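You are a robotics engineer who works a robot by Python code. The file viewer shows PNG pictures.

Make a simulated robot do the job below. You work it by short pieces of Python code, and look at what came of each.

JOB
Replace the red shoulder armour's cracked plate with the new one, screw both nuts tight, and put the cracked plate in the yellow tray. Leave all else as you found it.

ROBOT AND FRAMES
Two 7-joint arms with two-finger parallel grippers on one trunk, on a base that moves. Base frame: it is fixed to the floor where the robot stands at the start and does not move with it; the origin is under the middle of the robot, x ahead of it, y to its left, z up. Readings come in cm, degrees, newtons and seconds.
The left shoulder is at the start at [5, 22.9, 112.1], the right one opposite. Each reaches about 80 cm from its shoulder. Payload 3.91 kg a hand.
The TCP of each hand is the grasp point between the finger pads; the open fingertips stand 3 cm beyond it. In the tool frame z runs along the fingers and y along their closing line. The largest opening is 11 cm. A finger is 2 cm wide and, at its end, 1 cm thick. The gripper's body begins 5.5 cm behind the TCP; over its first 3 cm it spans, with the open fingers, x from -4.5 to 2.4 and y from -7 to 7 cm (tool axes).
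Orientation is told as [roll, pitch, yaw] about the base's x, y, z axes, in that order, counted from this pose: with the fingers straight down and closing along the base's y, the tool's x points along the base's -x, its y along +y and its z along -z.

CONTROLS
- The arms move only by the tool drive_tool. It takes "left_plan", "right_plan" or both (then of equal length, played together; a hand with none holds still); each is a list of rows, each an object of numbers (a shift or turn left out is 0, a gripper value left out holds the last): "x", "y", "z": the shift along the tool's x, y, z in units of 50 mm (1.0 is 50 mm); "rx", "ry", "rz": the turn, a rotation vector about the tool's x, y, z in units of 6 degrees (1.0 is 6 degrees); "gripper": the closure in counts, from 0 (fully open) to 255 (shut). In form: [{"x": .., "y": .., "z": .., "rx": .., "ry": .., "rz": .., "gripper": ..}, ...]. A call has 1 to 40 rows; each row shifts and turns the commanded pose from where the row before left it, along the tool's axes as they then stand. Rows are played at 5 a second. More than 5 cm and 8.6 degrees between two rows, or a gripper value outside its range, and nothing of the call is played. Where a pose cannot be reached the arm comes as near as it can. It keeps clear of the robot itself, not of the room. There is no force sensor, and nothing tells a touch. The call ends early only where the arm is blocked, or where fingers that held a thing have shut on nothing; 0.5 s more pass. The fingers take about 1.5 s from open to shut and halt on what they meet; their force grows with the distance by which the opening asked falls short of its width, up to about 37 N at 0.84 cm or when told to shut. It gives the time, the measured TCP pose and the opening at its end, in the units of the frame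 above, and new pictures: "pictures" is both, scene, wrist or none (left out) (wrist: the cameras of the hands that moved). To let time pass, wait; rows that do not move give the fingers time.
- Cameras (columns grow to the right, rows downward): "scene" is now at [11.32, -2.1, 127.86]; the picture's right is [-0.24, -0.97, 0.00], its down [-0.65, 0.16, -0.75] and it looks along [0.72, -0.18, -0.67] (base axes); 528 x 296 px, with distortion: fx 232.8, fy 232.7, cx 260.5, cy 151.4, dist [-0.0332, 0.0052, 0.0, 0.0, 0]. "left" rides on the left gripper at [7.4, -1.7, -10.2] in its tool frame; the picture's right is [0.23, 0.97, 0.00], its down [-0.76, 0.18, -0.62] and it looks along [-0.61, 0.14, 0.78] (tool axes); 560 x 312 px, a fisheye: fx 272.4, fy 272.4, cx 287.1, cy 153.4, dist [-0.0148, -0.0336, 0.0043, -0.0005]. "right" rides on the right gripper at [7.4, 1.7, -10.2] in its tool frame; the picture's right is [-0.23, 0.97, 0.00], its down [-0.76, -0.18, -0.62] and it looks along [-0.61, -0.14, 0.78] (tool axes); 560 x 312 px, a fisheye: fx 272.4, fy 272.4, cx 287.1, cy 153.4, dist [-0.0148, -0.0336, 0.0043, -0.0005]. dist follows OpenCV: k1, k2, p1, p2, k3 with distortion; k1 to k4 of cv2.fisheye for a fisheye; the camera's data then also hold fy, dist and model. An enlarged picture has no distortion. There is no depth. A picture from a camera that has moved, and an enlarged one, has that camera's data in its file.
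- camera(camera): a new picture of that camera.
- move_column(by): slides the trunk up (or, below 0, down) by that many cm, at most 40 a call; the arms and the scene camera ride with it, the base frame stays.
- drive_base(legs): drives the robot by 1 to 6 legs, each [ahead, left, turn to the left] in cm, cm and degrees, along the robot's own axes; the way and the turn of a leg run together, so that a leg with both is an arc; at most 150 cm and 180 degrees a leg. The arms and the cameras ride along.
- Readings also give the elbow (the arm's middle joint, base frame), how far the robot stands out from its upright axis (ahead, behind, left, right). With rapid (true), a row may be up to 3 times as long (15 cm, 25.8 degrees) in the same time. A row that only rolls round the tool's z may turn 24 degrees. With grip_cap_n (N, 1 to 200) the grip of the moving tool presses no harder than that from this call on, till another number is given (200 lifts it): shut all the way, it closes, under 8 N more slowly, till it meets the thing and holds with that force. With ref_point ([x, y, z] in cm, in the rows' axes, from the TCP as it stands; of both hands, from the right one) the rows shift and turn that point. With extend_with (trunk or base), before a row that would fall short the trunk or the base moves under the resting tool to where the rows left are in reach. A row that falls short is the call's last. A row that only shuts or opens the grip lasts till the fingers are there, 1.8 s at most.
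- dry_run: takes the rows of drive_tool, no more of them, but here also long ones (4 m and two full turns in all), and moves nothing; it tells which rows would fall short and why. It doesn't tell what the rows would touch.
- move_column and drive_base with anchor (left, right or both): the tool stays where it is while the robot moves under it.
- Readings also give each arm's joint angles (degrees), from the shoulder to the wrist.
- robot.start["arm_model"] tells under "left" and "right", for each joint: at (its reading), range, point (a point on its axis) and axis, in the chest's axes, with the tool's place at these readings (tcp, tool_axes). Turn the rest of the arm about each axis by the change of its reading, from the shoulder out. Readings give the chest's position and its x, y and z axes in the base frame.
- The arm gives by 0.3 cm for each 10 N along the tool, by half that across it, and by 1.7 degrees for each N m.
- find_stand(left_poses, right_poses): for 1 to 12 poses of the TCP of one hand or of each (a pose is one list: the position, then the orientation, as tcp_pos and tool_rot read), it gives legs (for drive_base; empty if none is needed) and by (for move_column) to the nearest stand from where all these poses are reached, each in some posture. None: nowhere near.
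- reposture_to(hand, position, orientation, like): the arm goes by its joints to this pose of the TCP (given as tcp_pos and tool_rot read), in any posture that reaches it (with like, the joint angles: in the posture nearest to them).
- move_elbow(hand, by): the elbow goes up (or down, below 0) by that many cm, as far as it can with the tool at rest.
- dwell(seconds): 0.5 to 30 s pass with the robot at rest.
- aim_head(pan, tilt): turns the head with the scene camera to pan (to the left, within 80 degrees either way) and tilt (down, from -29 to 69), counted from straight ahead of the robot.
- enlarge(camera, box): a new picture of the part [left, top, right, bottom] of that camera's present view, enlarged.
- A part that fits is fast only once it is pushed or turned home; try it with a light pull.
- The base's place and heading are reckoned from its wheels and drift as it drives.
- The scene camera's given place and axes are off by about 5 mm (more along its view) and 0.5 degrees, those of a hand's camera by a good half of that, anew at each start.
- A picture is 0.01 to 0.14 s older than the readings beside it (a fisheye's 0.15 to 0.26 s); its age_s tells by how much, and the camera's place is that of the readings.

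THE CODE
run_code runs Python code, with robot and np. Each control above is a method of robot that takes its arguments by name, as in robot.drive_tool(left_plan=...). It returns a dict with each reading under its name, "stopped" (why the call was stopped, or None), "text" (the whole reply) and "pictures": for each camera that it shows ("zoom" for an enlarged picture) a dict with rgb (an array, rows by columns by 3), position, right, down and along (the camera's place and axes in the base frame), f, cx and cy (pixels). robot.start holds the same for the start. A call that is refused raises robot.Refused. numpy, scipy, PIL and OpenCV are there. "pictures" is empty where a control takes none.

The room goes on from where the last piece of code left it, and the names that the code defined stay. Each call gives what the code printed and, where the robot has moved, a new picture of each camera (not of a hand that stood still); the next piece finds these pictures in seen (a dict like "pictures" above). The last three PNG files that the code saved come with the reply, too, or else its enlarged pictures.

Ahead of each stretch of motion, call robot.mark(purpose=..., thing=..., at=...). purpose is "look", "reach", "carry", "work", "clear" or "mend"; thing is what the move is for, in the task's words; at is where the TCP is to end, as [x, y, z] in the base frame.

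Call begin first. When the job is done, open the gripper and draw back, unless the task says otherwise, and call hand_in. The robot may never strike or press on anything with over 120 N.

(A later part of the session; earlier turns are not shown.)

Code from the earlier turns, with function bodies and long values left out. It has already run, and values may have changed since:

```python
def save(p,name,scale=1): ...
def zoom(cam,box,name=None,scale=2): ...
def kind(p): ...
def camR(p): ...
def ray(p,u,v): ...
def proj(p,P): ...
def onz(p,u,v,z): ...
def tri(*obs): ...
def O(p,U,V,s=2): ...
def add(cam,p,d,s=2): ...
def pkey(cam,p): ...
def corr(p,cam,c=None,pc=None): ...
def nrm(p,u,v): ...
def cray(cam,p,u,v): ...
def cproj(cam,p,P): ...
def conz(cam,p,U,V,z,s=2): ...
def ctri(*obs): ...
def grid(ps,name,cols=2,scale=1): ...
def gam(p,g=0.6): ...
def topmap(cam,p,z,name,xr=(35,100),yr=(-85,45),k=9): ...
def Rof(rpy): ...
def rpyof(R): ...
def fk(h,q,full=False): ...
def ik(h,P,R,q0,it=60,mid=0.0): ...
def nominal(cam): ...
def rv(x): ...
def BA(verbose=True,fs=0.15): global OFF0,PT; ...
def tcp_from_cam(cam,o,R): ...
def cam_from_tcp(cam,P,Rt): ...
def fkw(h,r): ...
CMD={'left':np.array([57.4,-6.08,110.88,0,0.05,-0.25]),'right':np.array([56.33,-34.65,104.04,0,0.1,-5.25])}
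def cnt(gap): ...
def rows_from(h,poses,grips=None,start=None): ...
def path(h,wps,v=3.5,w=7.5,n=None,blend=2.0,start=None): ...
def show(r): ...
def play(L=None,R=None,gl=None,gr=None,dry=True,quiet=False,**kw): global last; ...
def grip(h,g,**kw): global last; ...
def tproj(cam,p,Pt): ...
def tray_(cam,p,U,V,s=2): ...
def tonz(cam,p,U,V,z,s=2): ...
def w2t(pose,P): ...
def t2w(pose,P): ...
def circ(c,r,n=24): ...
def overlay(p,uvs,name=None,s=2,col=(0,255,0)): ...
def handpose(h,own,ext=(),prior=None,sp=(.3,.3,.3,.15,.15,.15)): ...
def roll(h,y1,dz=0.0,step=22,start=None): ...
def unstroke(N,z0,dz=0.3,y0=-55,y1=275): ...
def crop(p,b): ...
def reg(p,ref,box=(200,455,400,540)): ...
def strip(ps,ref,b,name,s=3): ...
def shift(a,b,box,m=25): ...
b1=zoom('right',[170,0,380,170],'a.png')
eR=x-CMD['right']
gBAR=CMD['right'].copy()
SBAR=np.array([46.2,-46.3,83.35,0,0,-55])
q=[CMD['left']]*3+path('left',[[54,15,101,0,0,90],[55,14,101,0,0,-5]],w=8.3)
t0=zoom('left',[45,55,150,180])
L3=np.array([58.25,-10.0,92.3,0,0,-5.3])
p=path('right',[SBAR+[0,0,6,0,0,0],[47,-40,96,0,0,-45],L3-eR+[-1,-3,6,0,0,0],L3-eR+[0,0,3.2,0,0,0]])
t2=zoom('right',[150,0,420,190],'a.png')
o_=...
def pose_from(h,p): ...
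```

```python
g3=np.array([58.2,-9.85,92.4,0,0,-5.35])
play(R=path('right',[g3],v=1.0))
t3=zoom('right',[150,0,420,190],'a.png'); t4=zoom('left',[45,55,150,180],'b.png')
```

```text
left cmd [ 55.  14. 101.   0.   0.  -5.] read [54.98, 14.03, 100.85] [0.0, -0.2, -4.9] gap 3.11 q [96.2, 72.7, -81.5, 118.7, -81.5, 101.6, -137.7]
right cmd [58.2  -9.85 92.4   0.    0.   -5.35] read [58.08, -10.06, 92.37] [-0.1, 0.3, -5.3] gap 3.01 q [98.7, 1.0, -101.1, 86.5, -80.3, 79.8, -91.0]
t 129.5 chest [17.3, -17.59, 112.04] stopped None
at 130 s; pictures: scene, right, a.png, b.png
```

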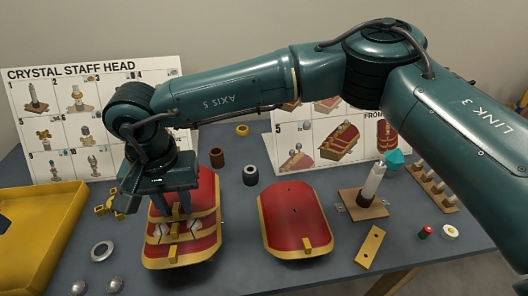

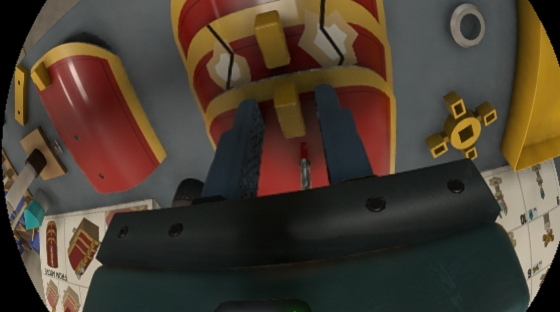

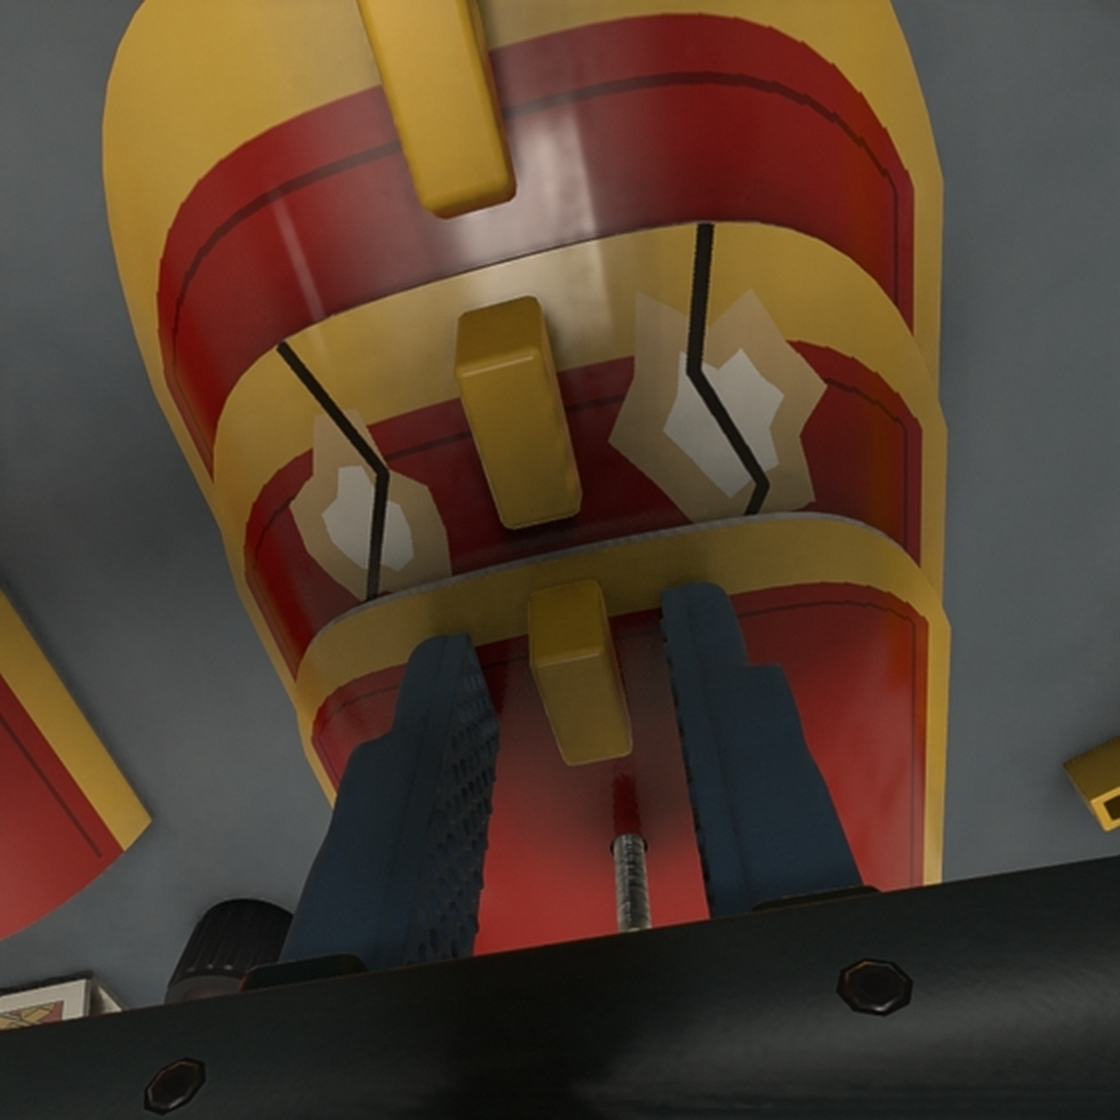

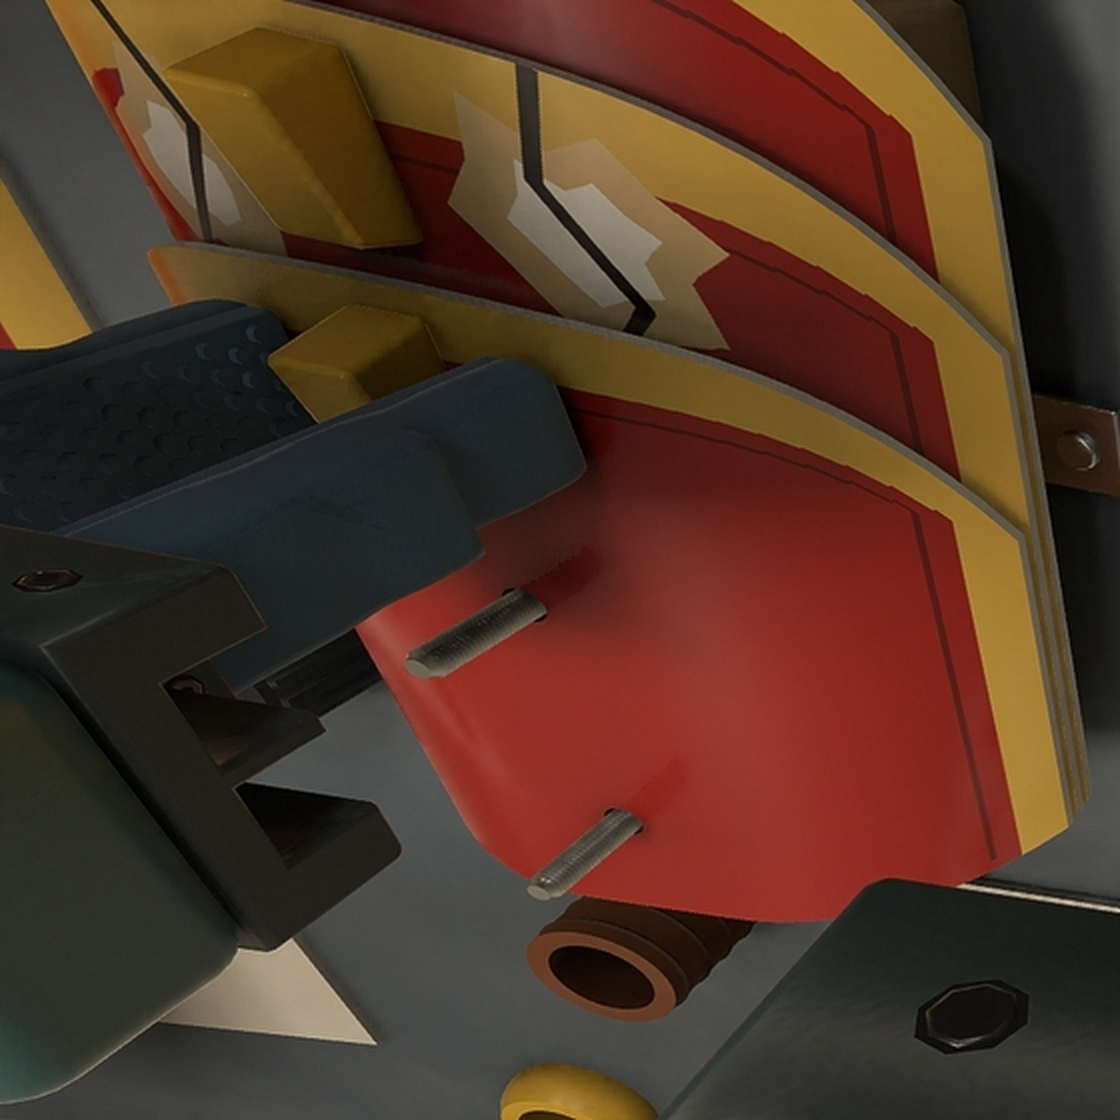

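```python
x3=handpose('right',[(t3,u,v,k) for k,(u,v) in {'crackR':(383,473),'crackRe':(281,344),'crackL':(694,372),'crackL2':(763,486),'crackLe':(706,224),'p1redFL':(913,188),'p2redFL':(920,429),'p3redFL':(928,623),'p1FL':(944,180),'p3FL':(951,631),'nBL':(152,820),'p3redFR':(311,740),'p2redFR':(244,574)}.items()])
print(w2t(x3,(PT['l3tfl']+PT['l3tfr']+PT['l3tbl']+PT['l3tbr'])/4))
assert abs(w2t(x3,(PT['l3tfl']+PT['l3tfr']+PT['l3tbl']+PT['l3tbr'])/4)[0,1])<0.15
grip('right',255)
t5=zoom('right',[150,0,420,190]); t6=zoom('left',[45,55,150,180])
robot.mark(purpose='carry',thing='top plate',at=list(g3[:3]+[0,0,4]))
play(R=path('right',[g3+[0,0,3.8,0,0,0]],v=0.8))
t7=zoom('right',[150,0,420,190],'a.png'); t8=zoom('left',[45,55,150,180],'b.png'); save(t5,'c.png',2)
```

```text
pose [ 58.17 -10.04  92.42  -0.15   0.11  -5.39] minus cmd [-0.03 -0.19  0.02 -0.15  0.11 -0.04] res [0.   0.   0.05 0.02 0.02 0.02 0.02 0.   0.01 0.05 0.05 0.04 0.12]
[[-0.26945146  0.10367816  1.88475151]]
grip right gap 1.07 [58.07, -10.05, 92.37] [-0.1, 0.3, -5.3] None
left cmd [ 55.  14. 101.   0.   0.  -5.] read [54.99, 14.03, 100.85] [0.0, -0.1, -4.9] gap 3.11 q [96.1, 72.7, -81.5, 118.7, -81.5, 101.6, -137.7]
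right cmd [58.2  -9.85 96.2   0.    0.   -5.35] read [58.33, -9.97, 96.15] [-0.1, 0.3, -5.3] gap 1.07 q [101.8, 1.3, -98.0, 86.0, -77.3, 83.4, -91.7]
t 131.9 chest [17.3, -17.59, 112.04] stopped None
at 132 s; pictures: scene, right, a.png, b.png, c.png
```

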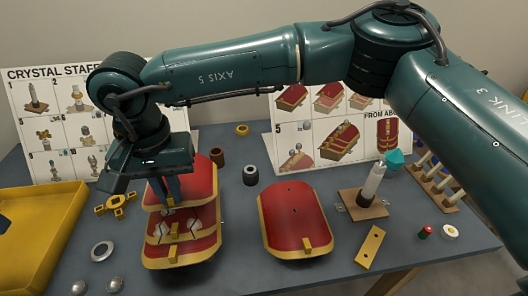

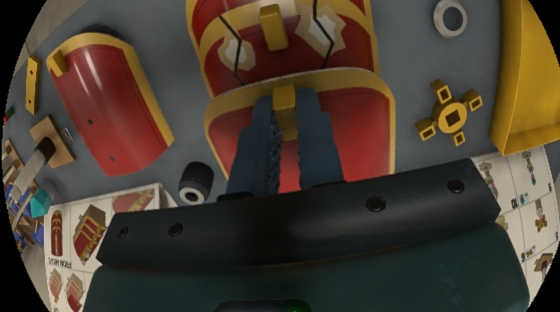

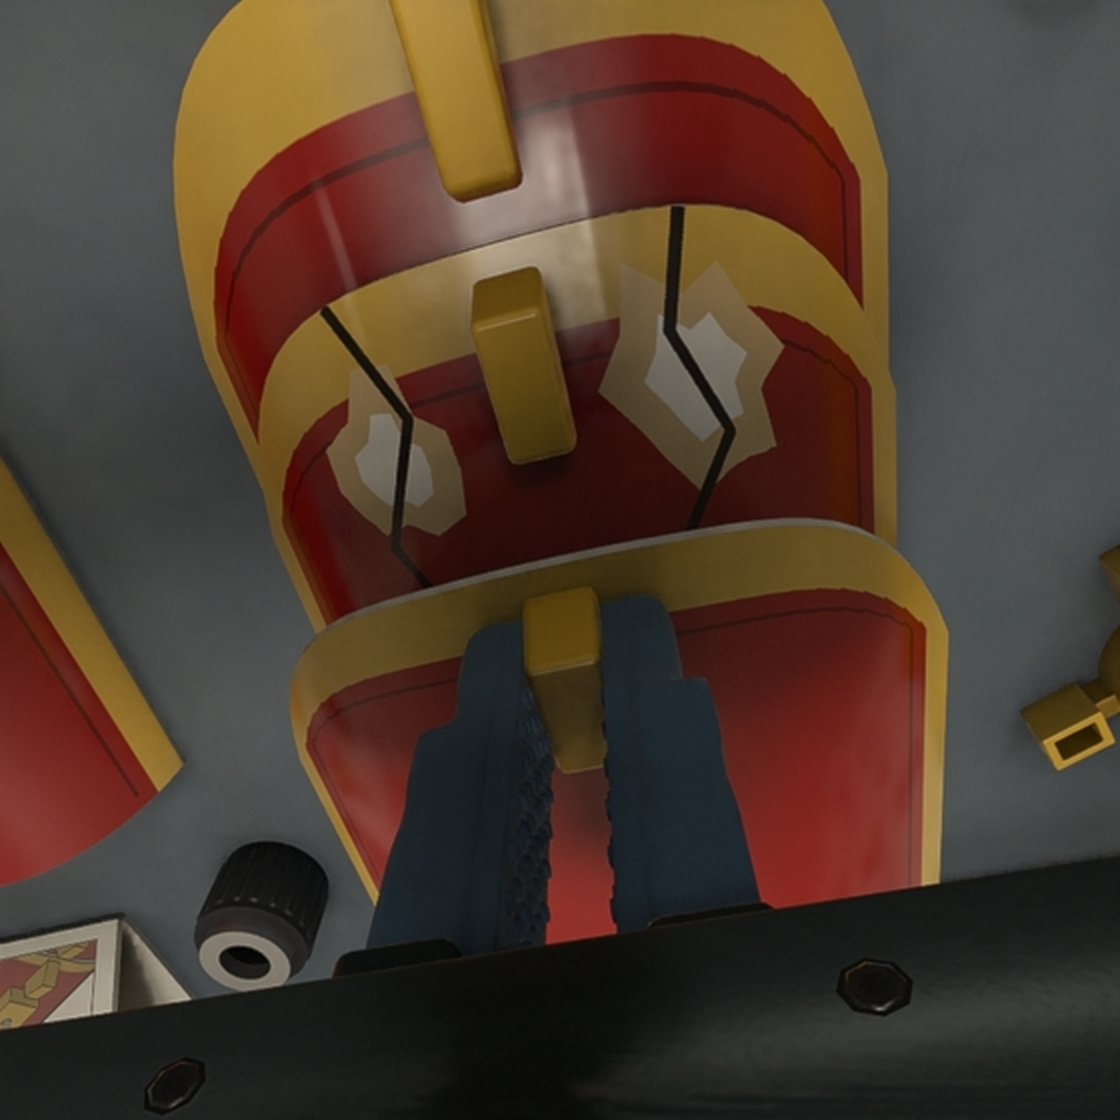

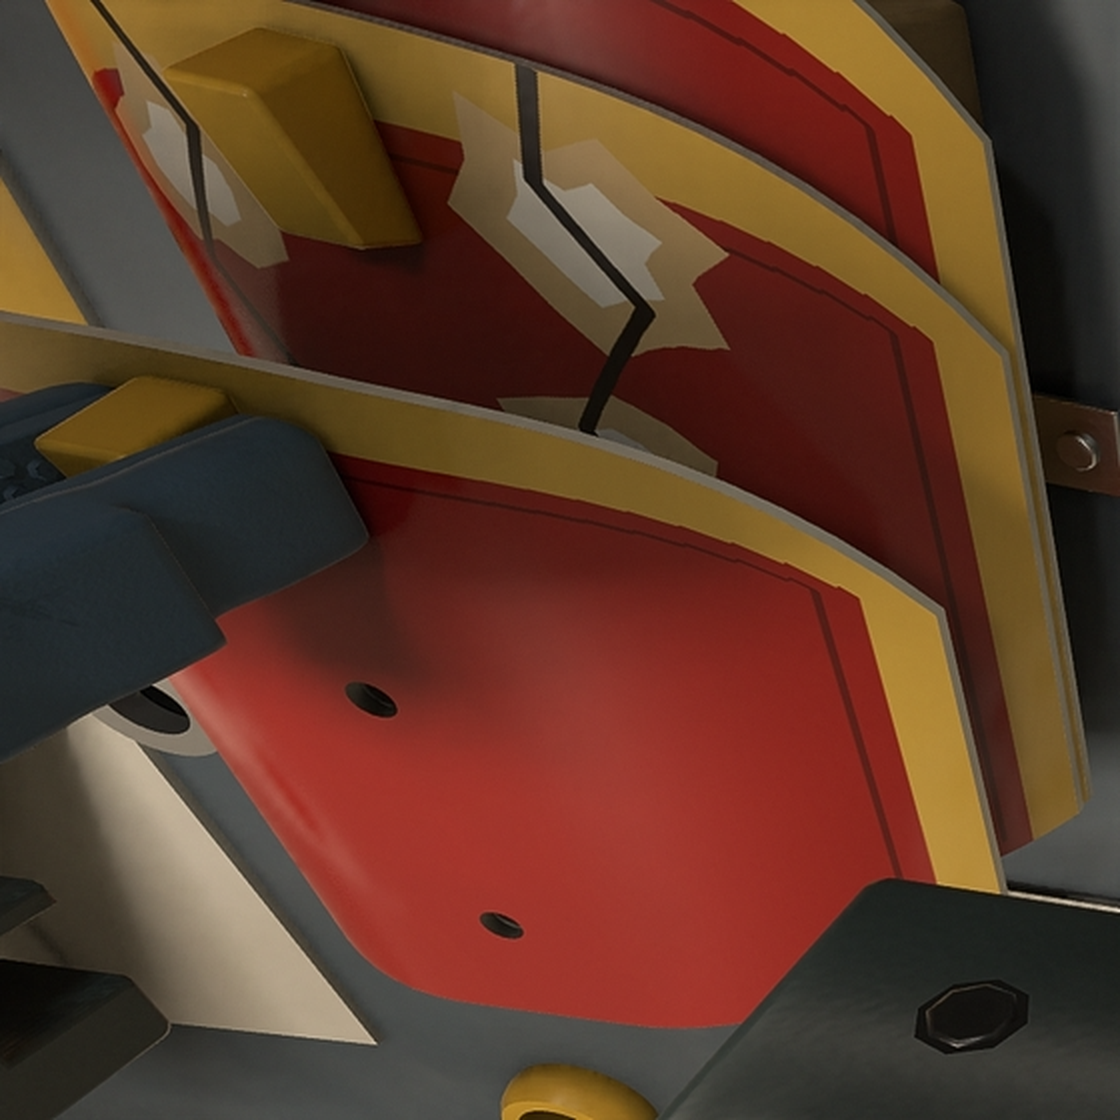

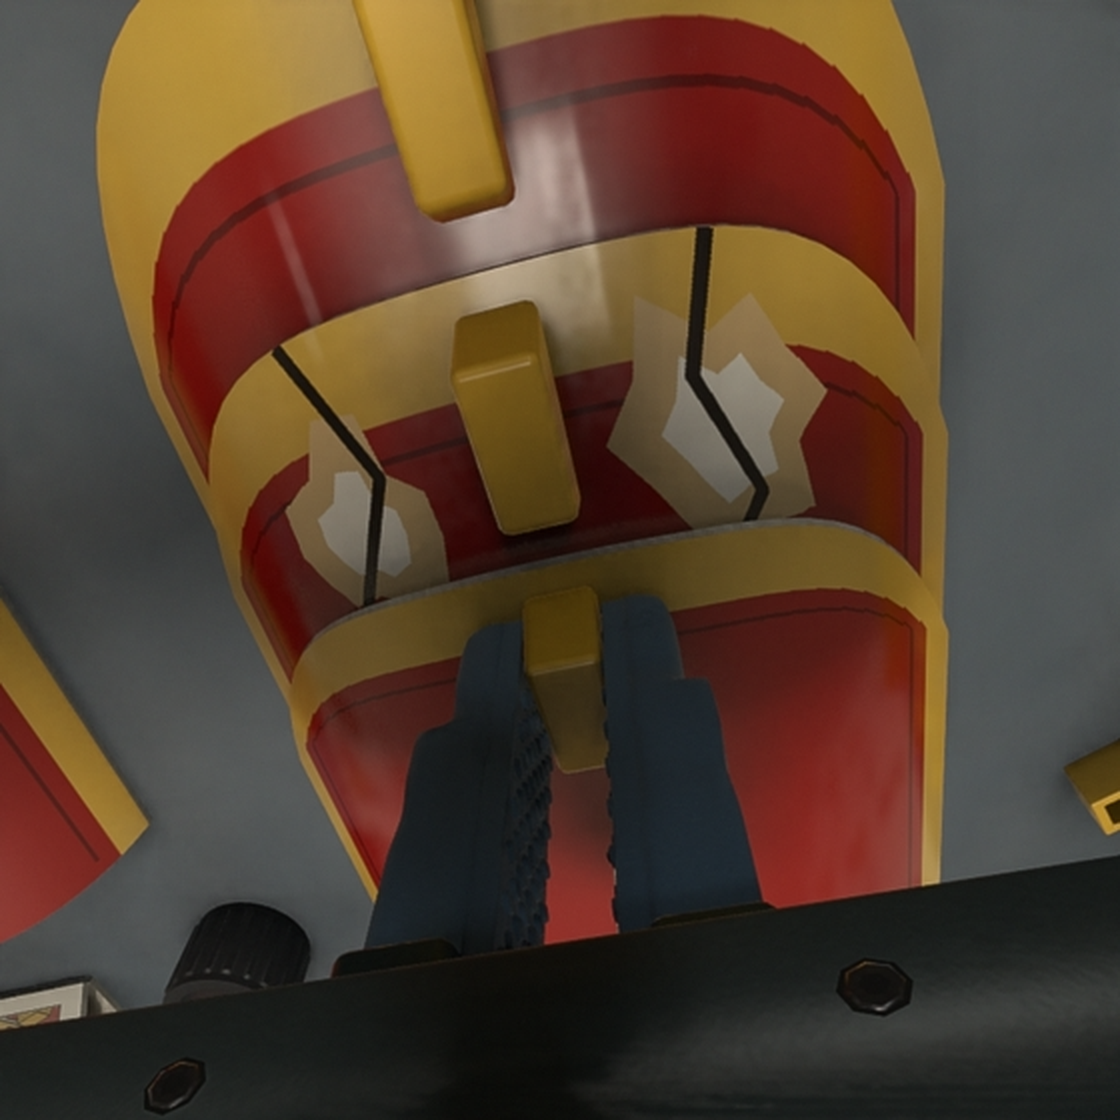

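```python
VR=np.array([58.5,-32,102,0,0,-5.35]); VL=CMD['left'].copy()
L2=np.array([54.25,-9.6,91.8,0,0,-5.3])
robot.mark(purpose='reach',thing='cracked plate',at=list(L2[:3]))
p=path('right',[g3+[0,0,9.6,0,0,0],VR],v=3.0)
q=[CMD['left']]*3+path('left',[L2+[0,2,7,0,0,0],L2+[0,0,3,0,0,0]],v=3.0)
play(L=q,R=p)
u0=zoom('left',[130,0,420,190],'a.png'); u1=zoom('right',[420,0,530,130],'b.png'); u2=zoom('right',[150,0,420,190],'c.png')
```

```text
left cmd [54.25 -9.6  94.8   0.    0.   -5.3 ] read [54.41, -9.57, 94.78] [-0.3, 0.0, -5.3] gap 3.11 q [90.3, 32.5, -87.3, 117.3, -88.4, 92.2, -100.2]
right cmd [ 58.5  -32.   102.     0.     0.    -5.35] read [58.44, -31.87, 101.86] [-0.1, 0.3, -5.3] gap 1.07 q [108.4, 40.5, -95.7, 110.1, -74.5, 91.3, -105.7]
t 135.1 chest [17.39, -17.57, 112.14] stopped None
at 135 s; pictures: scene, right, left, a.png, b.png, c.png
```

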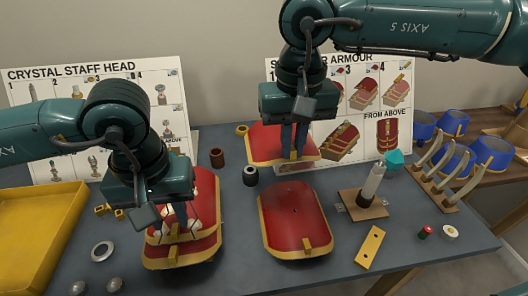

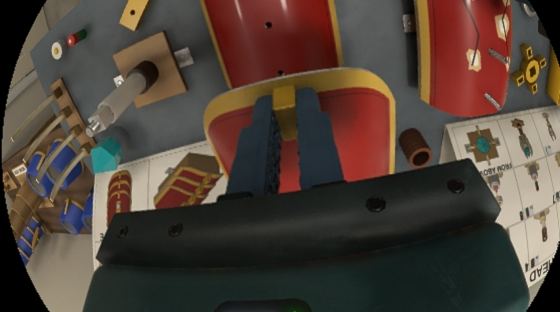

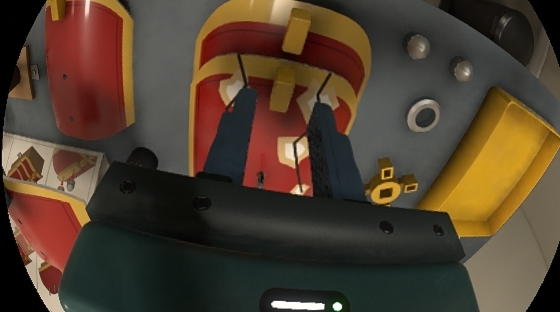

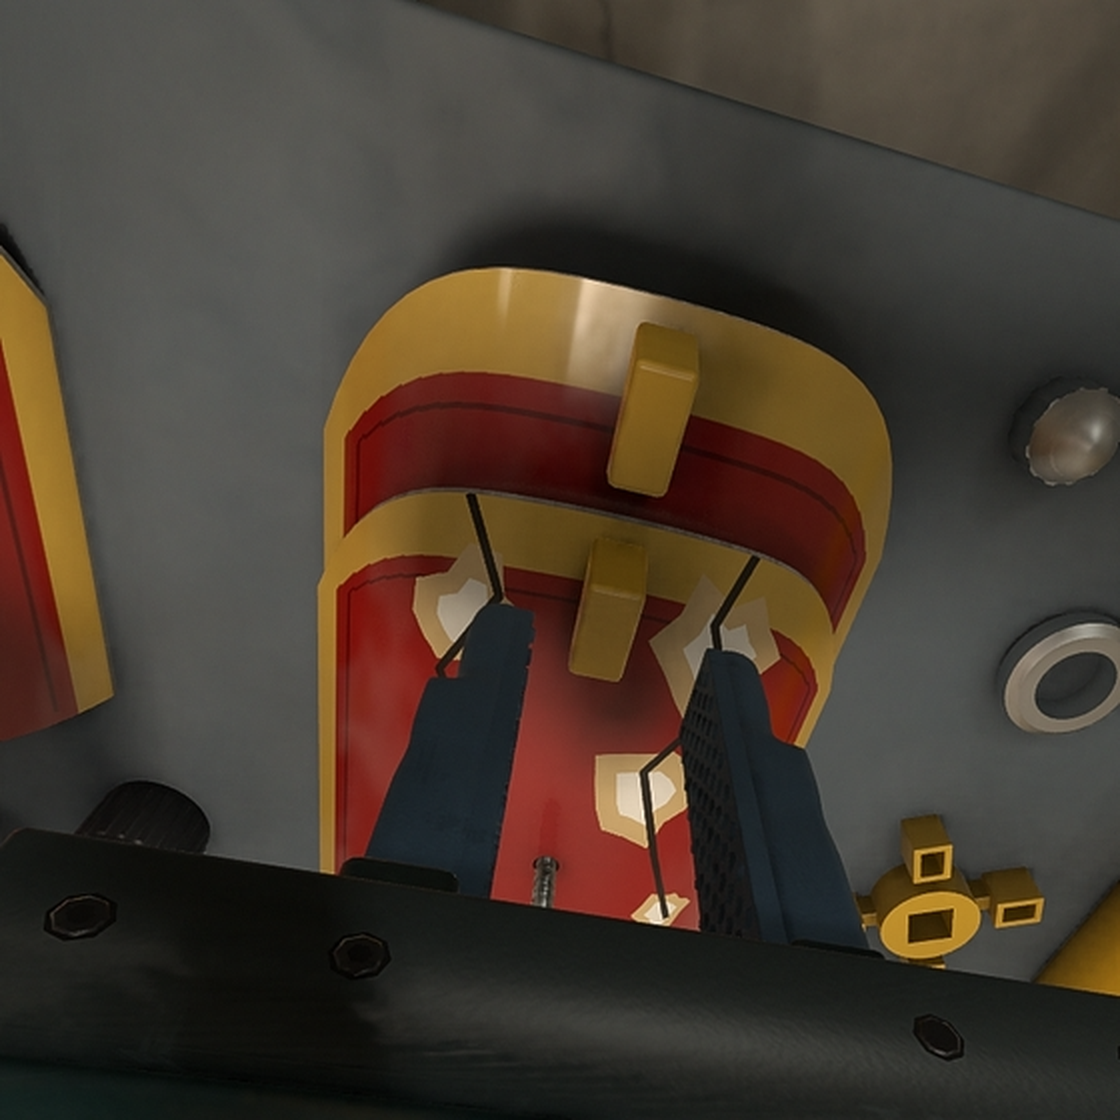

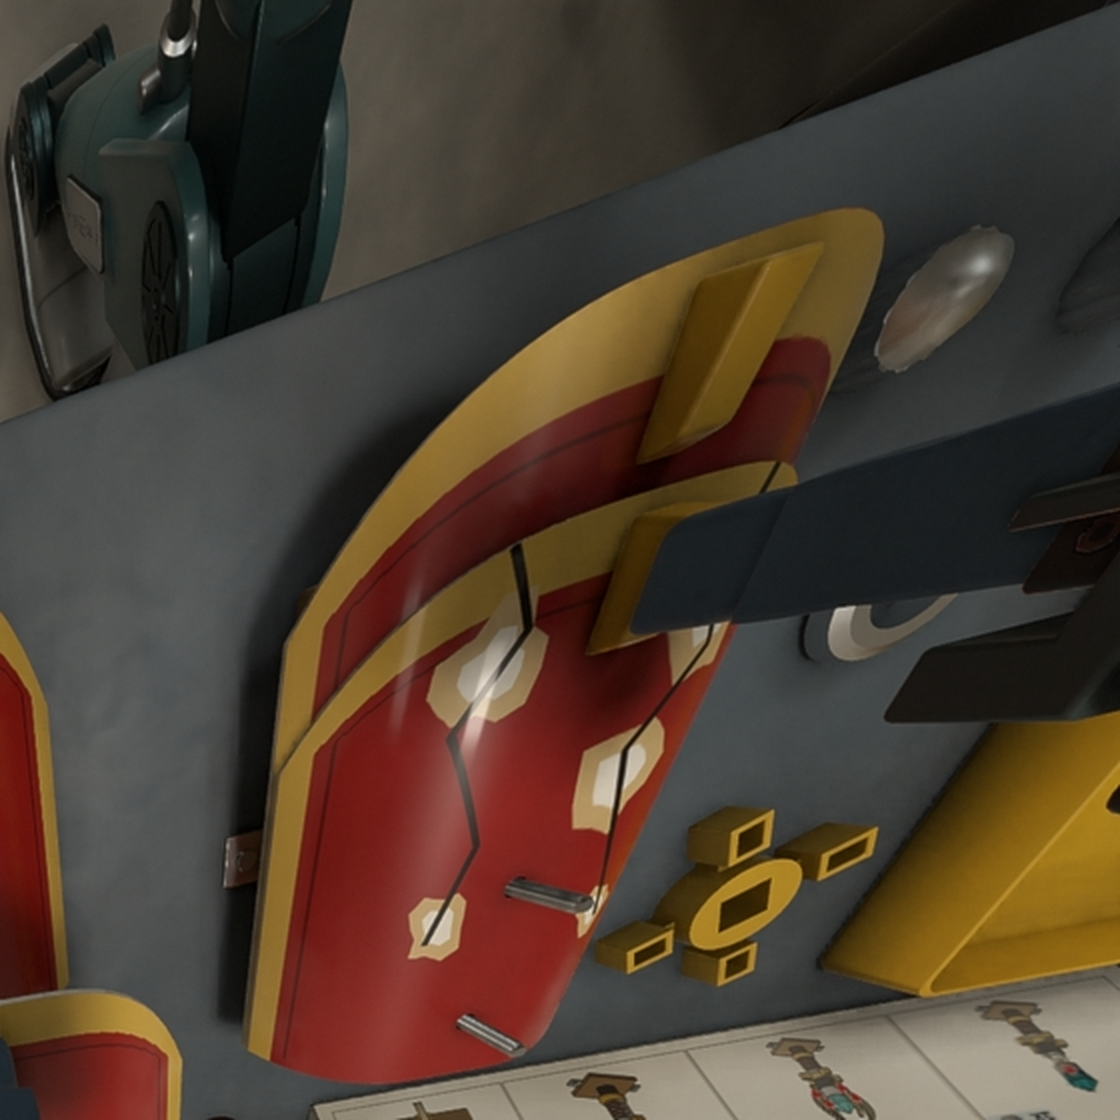

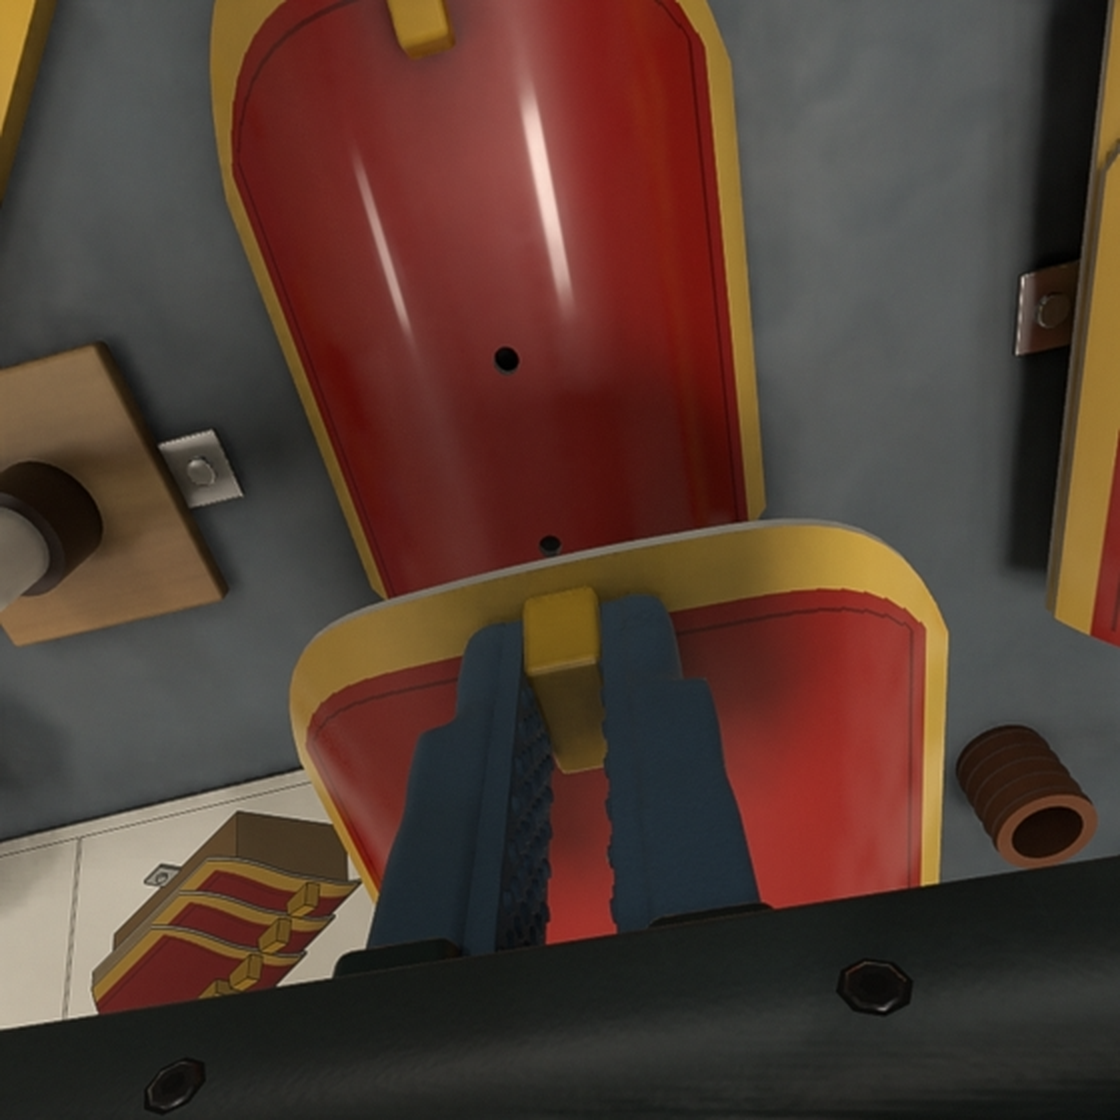

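```python
o_={'crackRe':(471,494),'crackLe':(757,558),'crackL':(715,626),'crackR':(499,595),'p1redFR':(346,436),'p2redFR':(337,588),'p1redFL':(866,562),'p2redFL':(817,692),'nBL':(114,697),'nredBL':(78,713),'sqFR':(910,912),'sqFL':(954,909),'sqBL':(947,939),'sqBR':(904,942),'ring':(1073,684),'l1tfl':(699,376),'l1tfr':(635,361)}
x=handpose('left',[(u0,u,v,k) for k,(u,v) in o_.items()])
e=x-CMD['left']; e[3:5]=0
g2=L2-e*0.7; print(g2)
play(L=path('left',[g2],v=1.0))
u3=zoom('left',[170,20,390,195],'a.png')
grip('left',255)
u4=zoom('left',[170,20,390,195],'b.png'); u5=zoom('right',[440,25,525,125],'c.png')
```

```text
pose [54.24 -9.53 94.93  0.01  0.01 -5.17] minus cmd [-0.01  0.07  0.13  0.01  0.01  0.13] res [0.03 0.07 0.03 0.03 0.04 0.04 0.09 0.09 0.08 0.02 0.15 0.07 0.17 0.14 0.06 0.06 0.06]
[54.25887537 -9.65029423 91.70722993  0.          0.         -5.39295453]
left cmd [54.26 -9.65 91.71  0.    0.   -5.39] read [54.37, -9.67, 91.67] [-0.3, -0.1, -5.5] gap 3.11 q [87.2, 32.5, -89.8, 117.3, -92.7, 89.7, -100.3]
right cmd [ 58.5  -32.   102.     0.     0.    -5.35] read [58.42, -31.86, 101.87] [-0.1, 0.3, -5.3] gap 1.07 q [108.3, 40.5, -95.7, 110.1, -74.5, 91.2, -105.7]
t 136.7 chest [17.38, -17.57, 112.14] stopped None
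grip left gap 1.1 [54.25, -9.53, 91.73] [-0.2, -0.1, -5.4] None
at 138 s; pictures: scene, left, a.png, b.png, c.png
```

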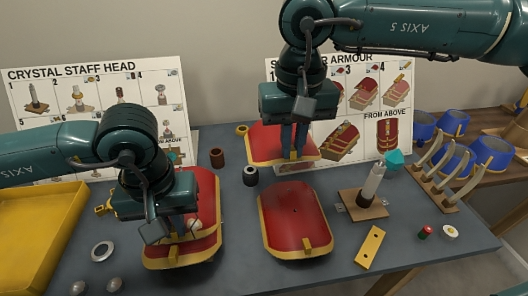

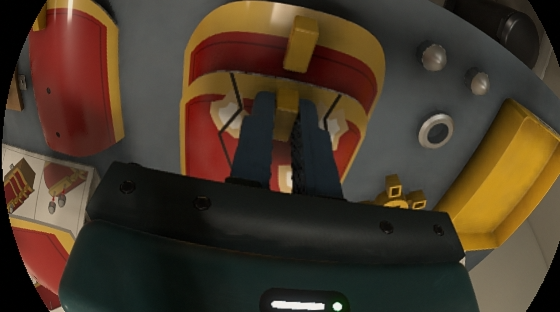

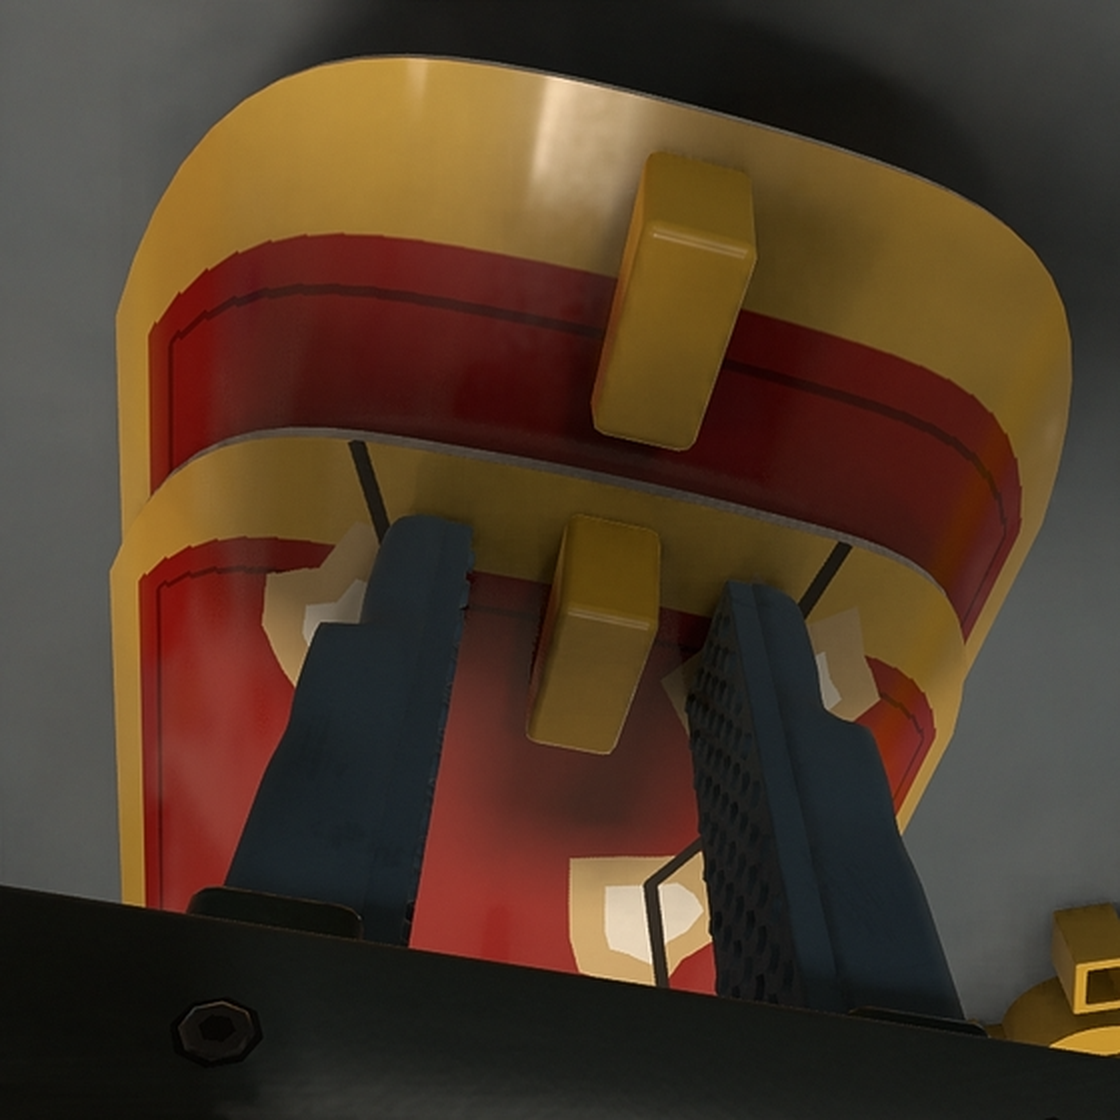

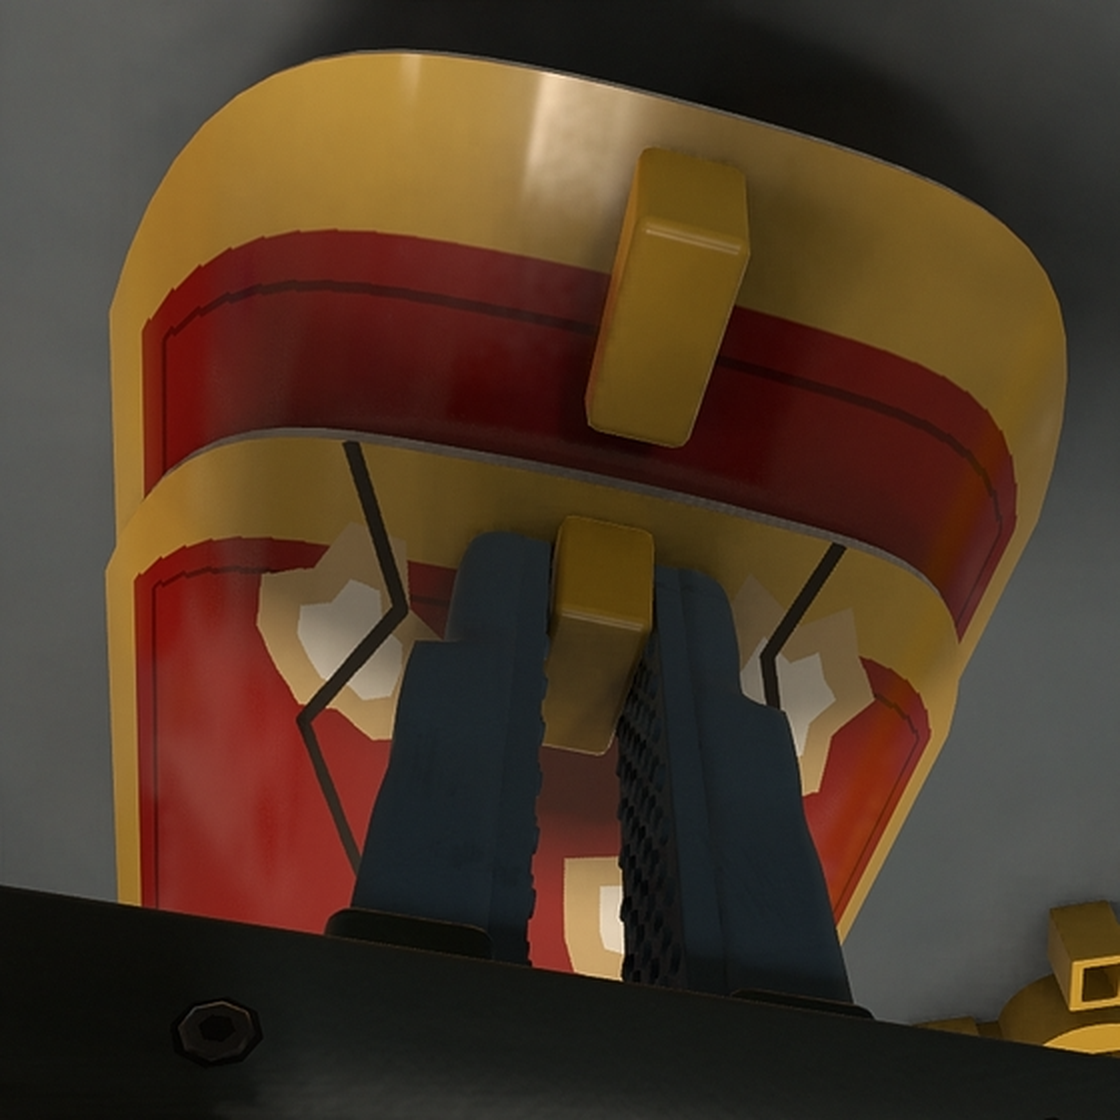

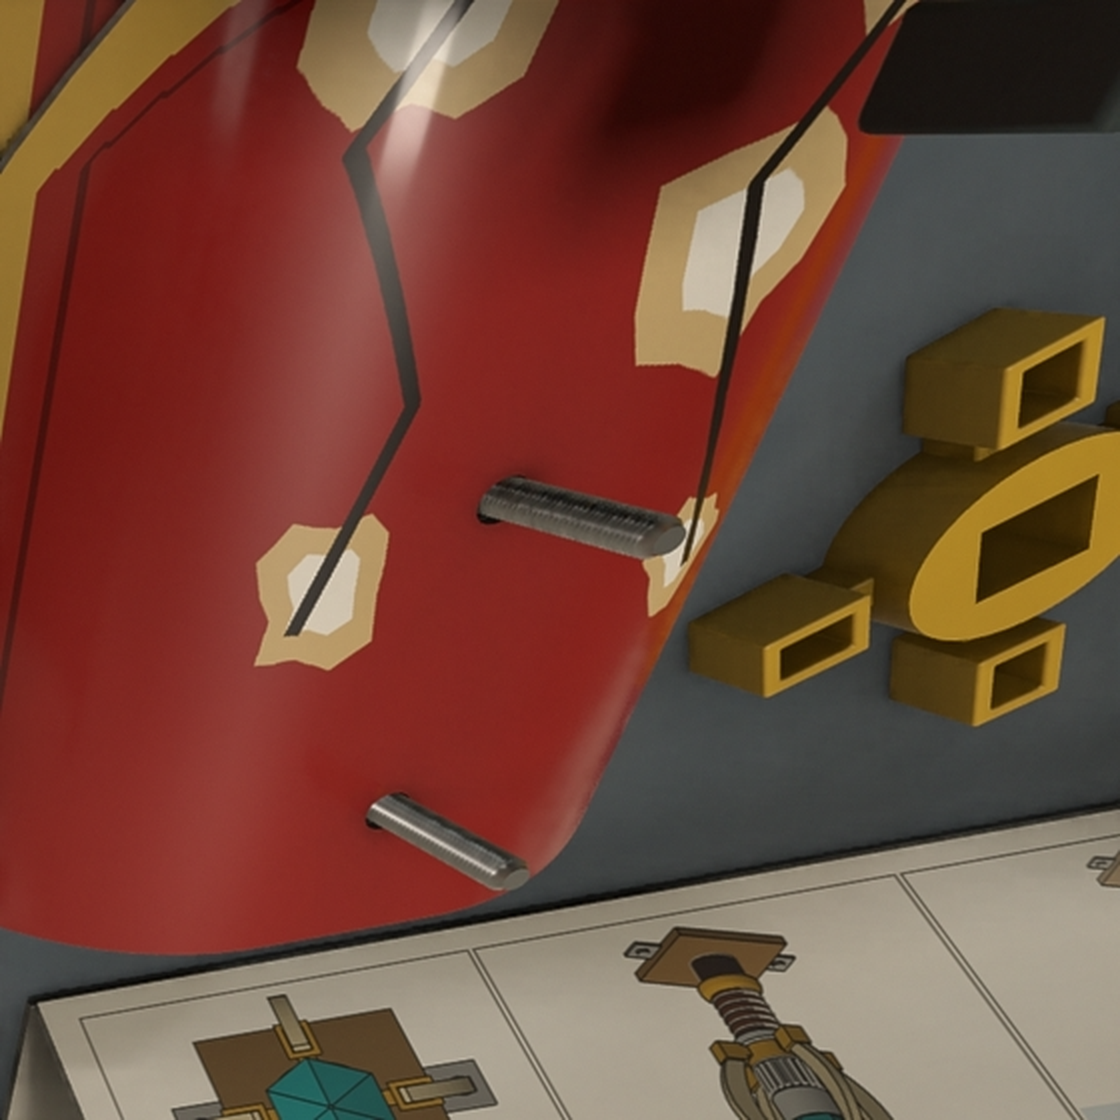

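```python
TRAY=np.array([58.3,26.95,87.9,0,0,-5.0])
robot.mark(purpose='carry',thing='cracked plate',at=list(TRAY[:3]))
play(L=path('left',[g2+[0,0,4.2,0,0,0]],v=0.8))
u6=zoom('left',[170,20,390,195]); u7=zoom('right',[440,25,525,125],'a.png')
d,q=shift(u6['rgb'],u4['rgb'],(60,260,200,380)); print('slip',d,q)
assert np.abs(d).max()<4 and q>0.8
play(L=path('left',[g2+[0,0,10,0,0,0],TRAY+[0,0,13,0,0,0],TRAY+[0,0,6,0,0,0]],v=3.2))
u8=zoom('left',[130,0,440,195],'b.png'); u9=zoom('right',[440,25,525,125],'c.png'); u10=zoom('scene',[135,155,235,225]); u11=zoom('scene',[130,205,235,275]); u12=zoom('right',[400,0,530,130])
```

```text
left cmd [54.26 -9.65 95.91  0.    0.   -5.39] read [54.28, -9.68, 95.98] [-0.2, 0.1, -5.4] gap 1.1 q [91.1, 32.4, -86.0, 117.2, -87.0, 93.4, -100.2]
right cmd [ 58.5  -32.   102.     0.     0.    -5.35] read [58.44, -31.85, 101.86] [-0.1, 0.3, -5.3] gap 1.07 q [108.3, 40.5, -95.7, 110.1, -74.5, 91.3, -105.7]
t 139.4 chest [17.39, -17.56, 112.14] stopped None
slip [-0.03144243 -0.05452994] 0.967107892036438
left cmd [58.3  26.95 93.9   0.    0.   -5.  ] read [58.41, 26.92, 93.65] [0.0, -0.1, -4.9] gap 1.1 q [83.8, 80.6, -82.0, 101.0, -90.6, 92.1, -164.4]
right cmd [ 58.5  -32.   102.     0.     0.    -5.35] read [58.44, -31.85, 101.86] [-0.1, 0.3, -5.3] gap 1.07 q [108.4, 40.5, -95.7, 110.0, -74.4, 91.3, -105.7]
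t 143.5 chest [17.45, -17.51, 112.0] stopped None
at 144 s; pictures: scene, left, a.png, b.png, c.png
```

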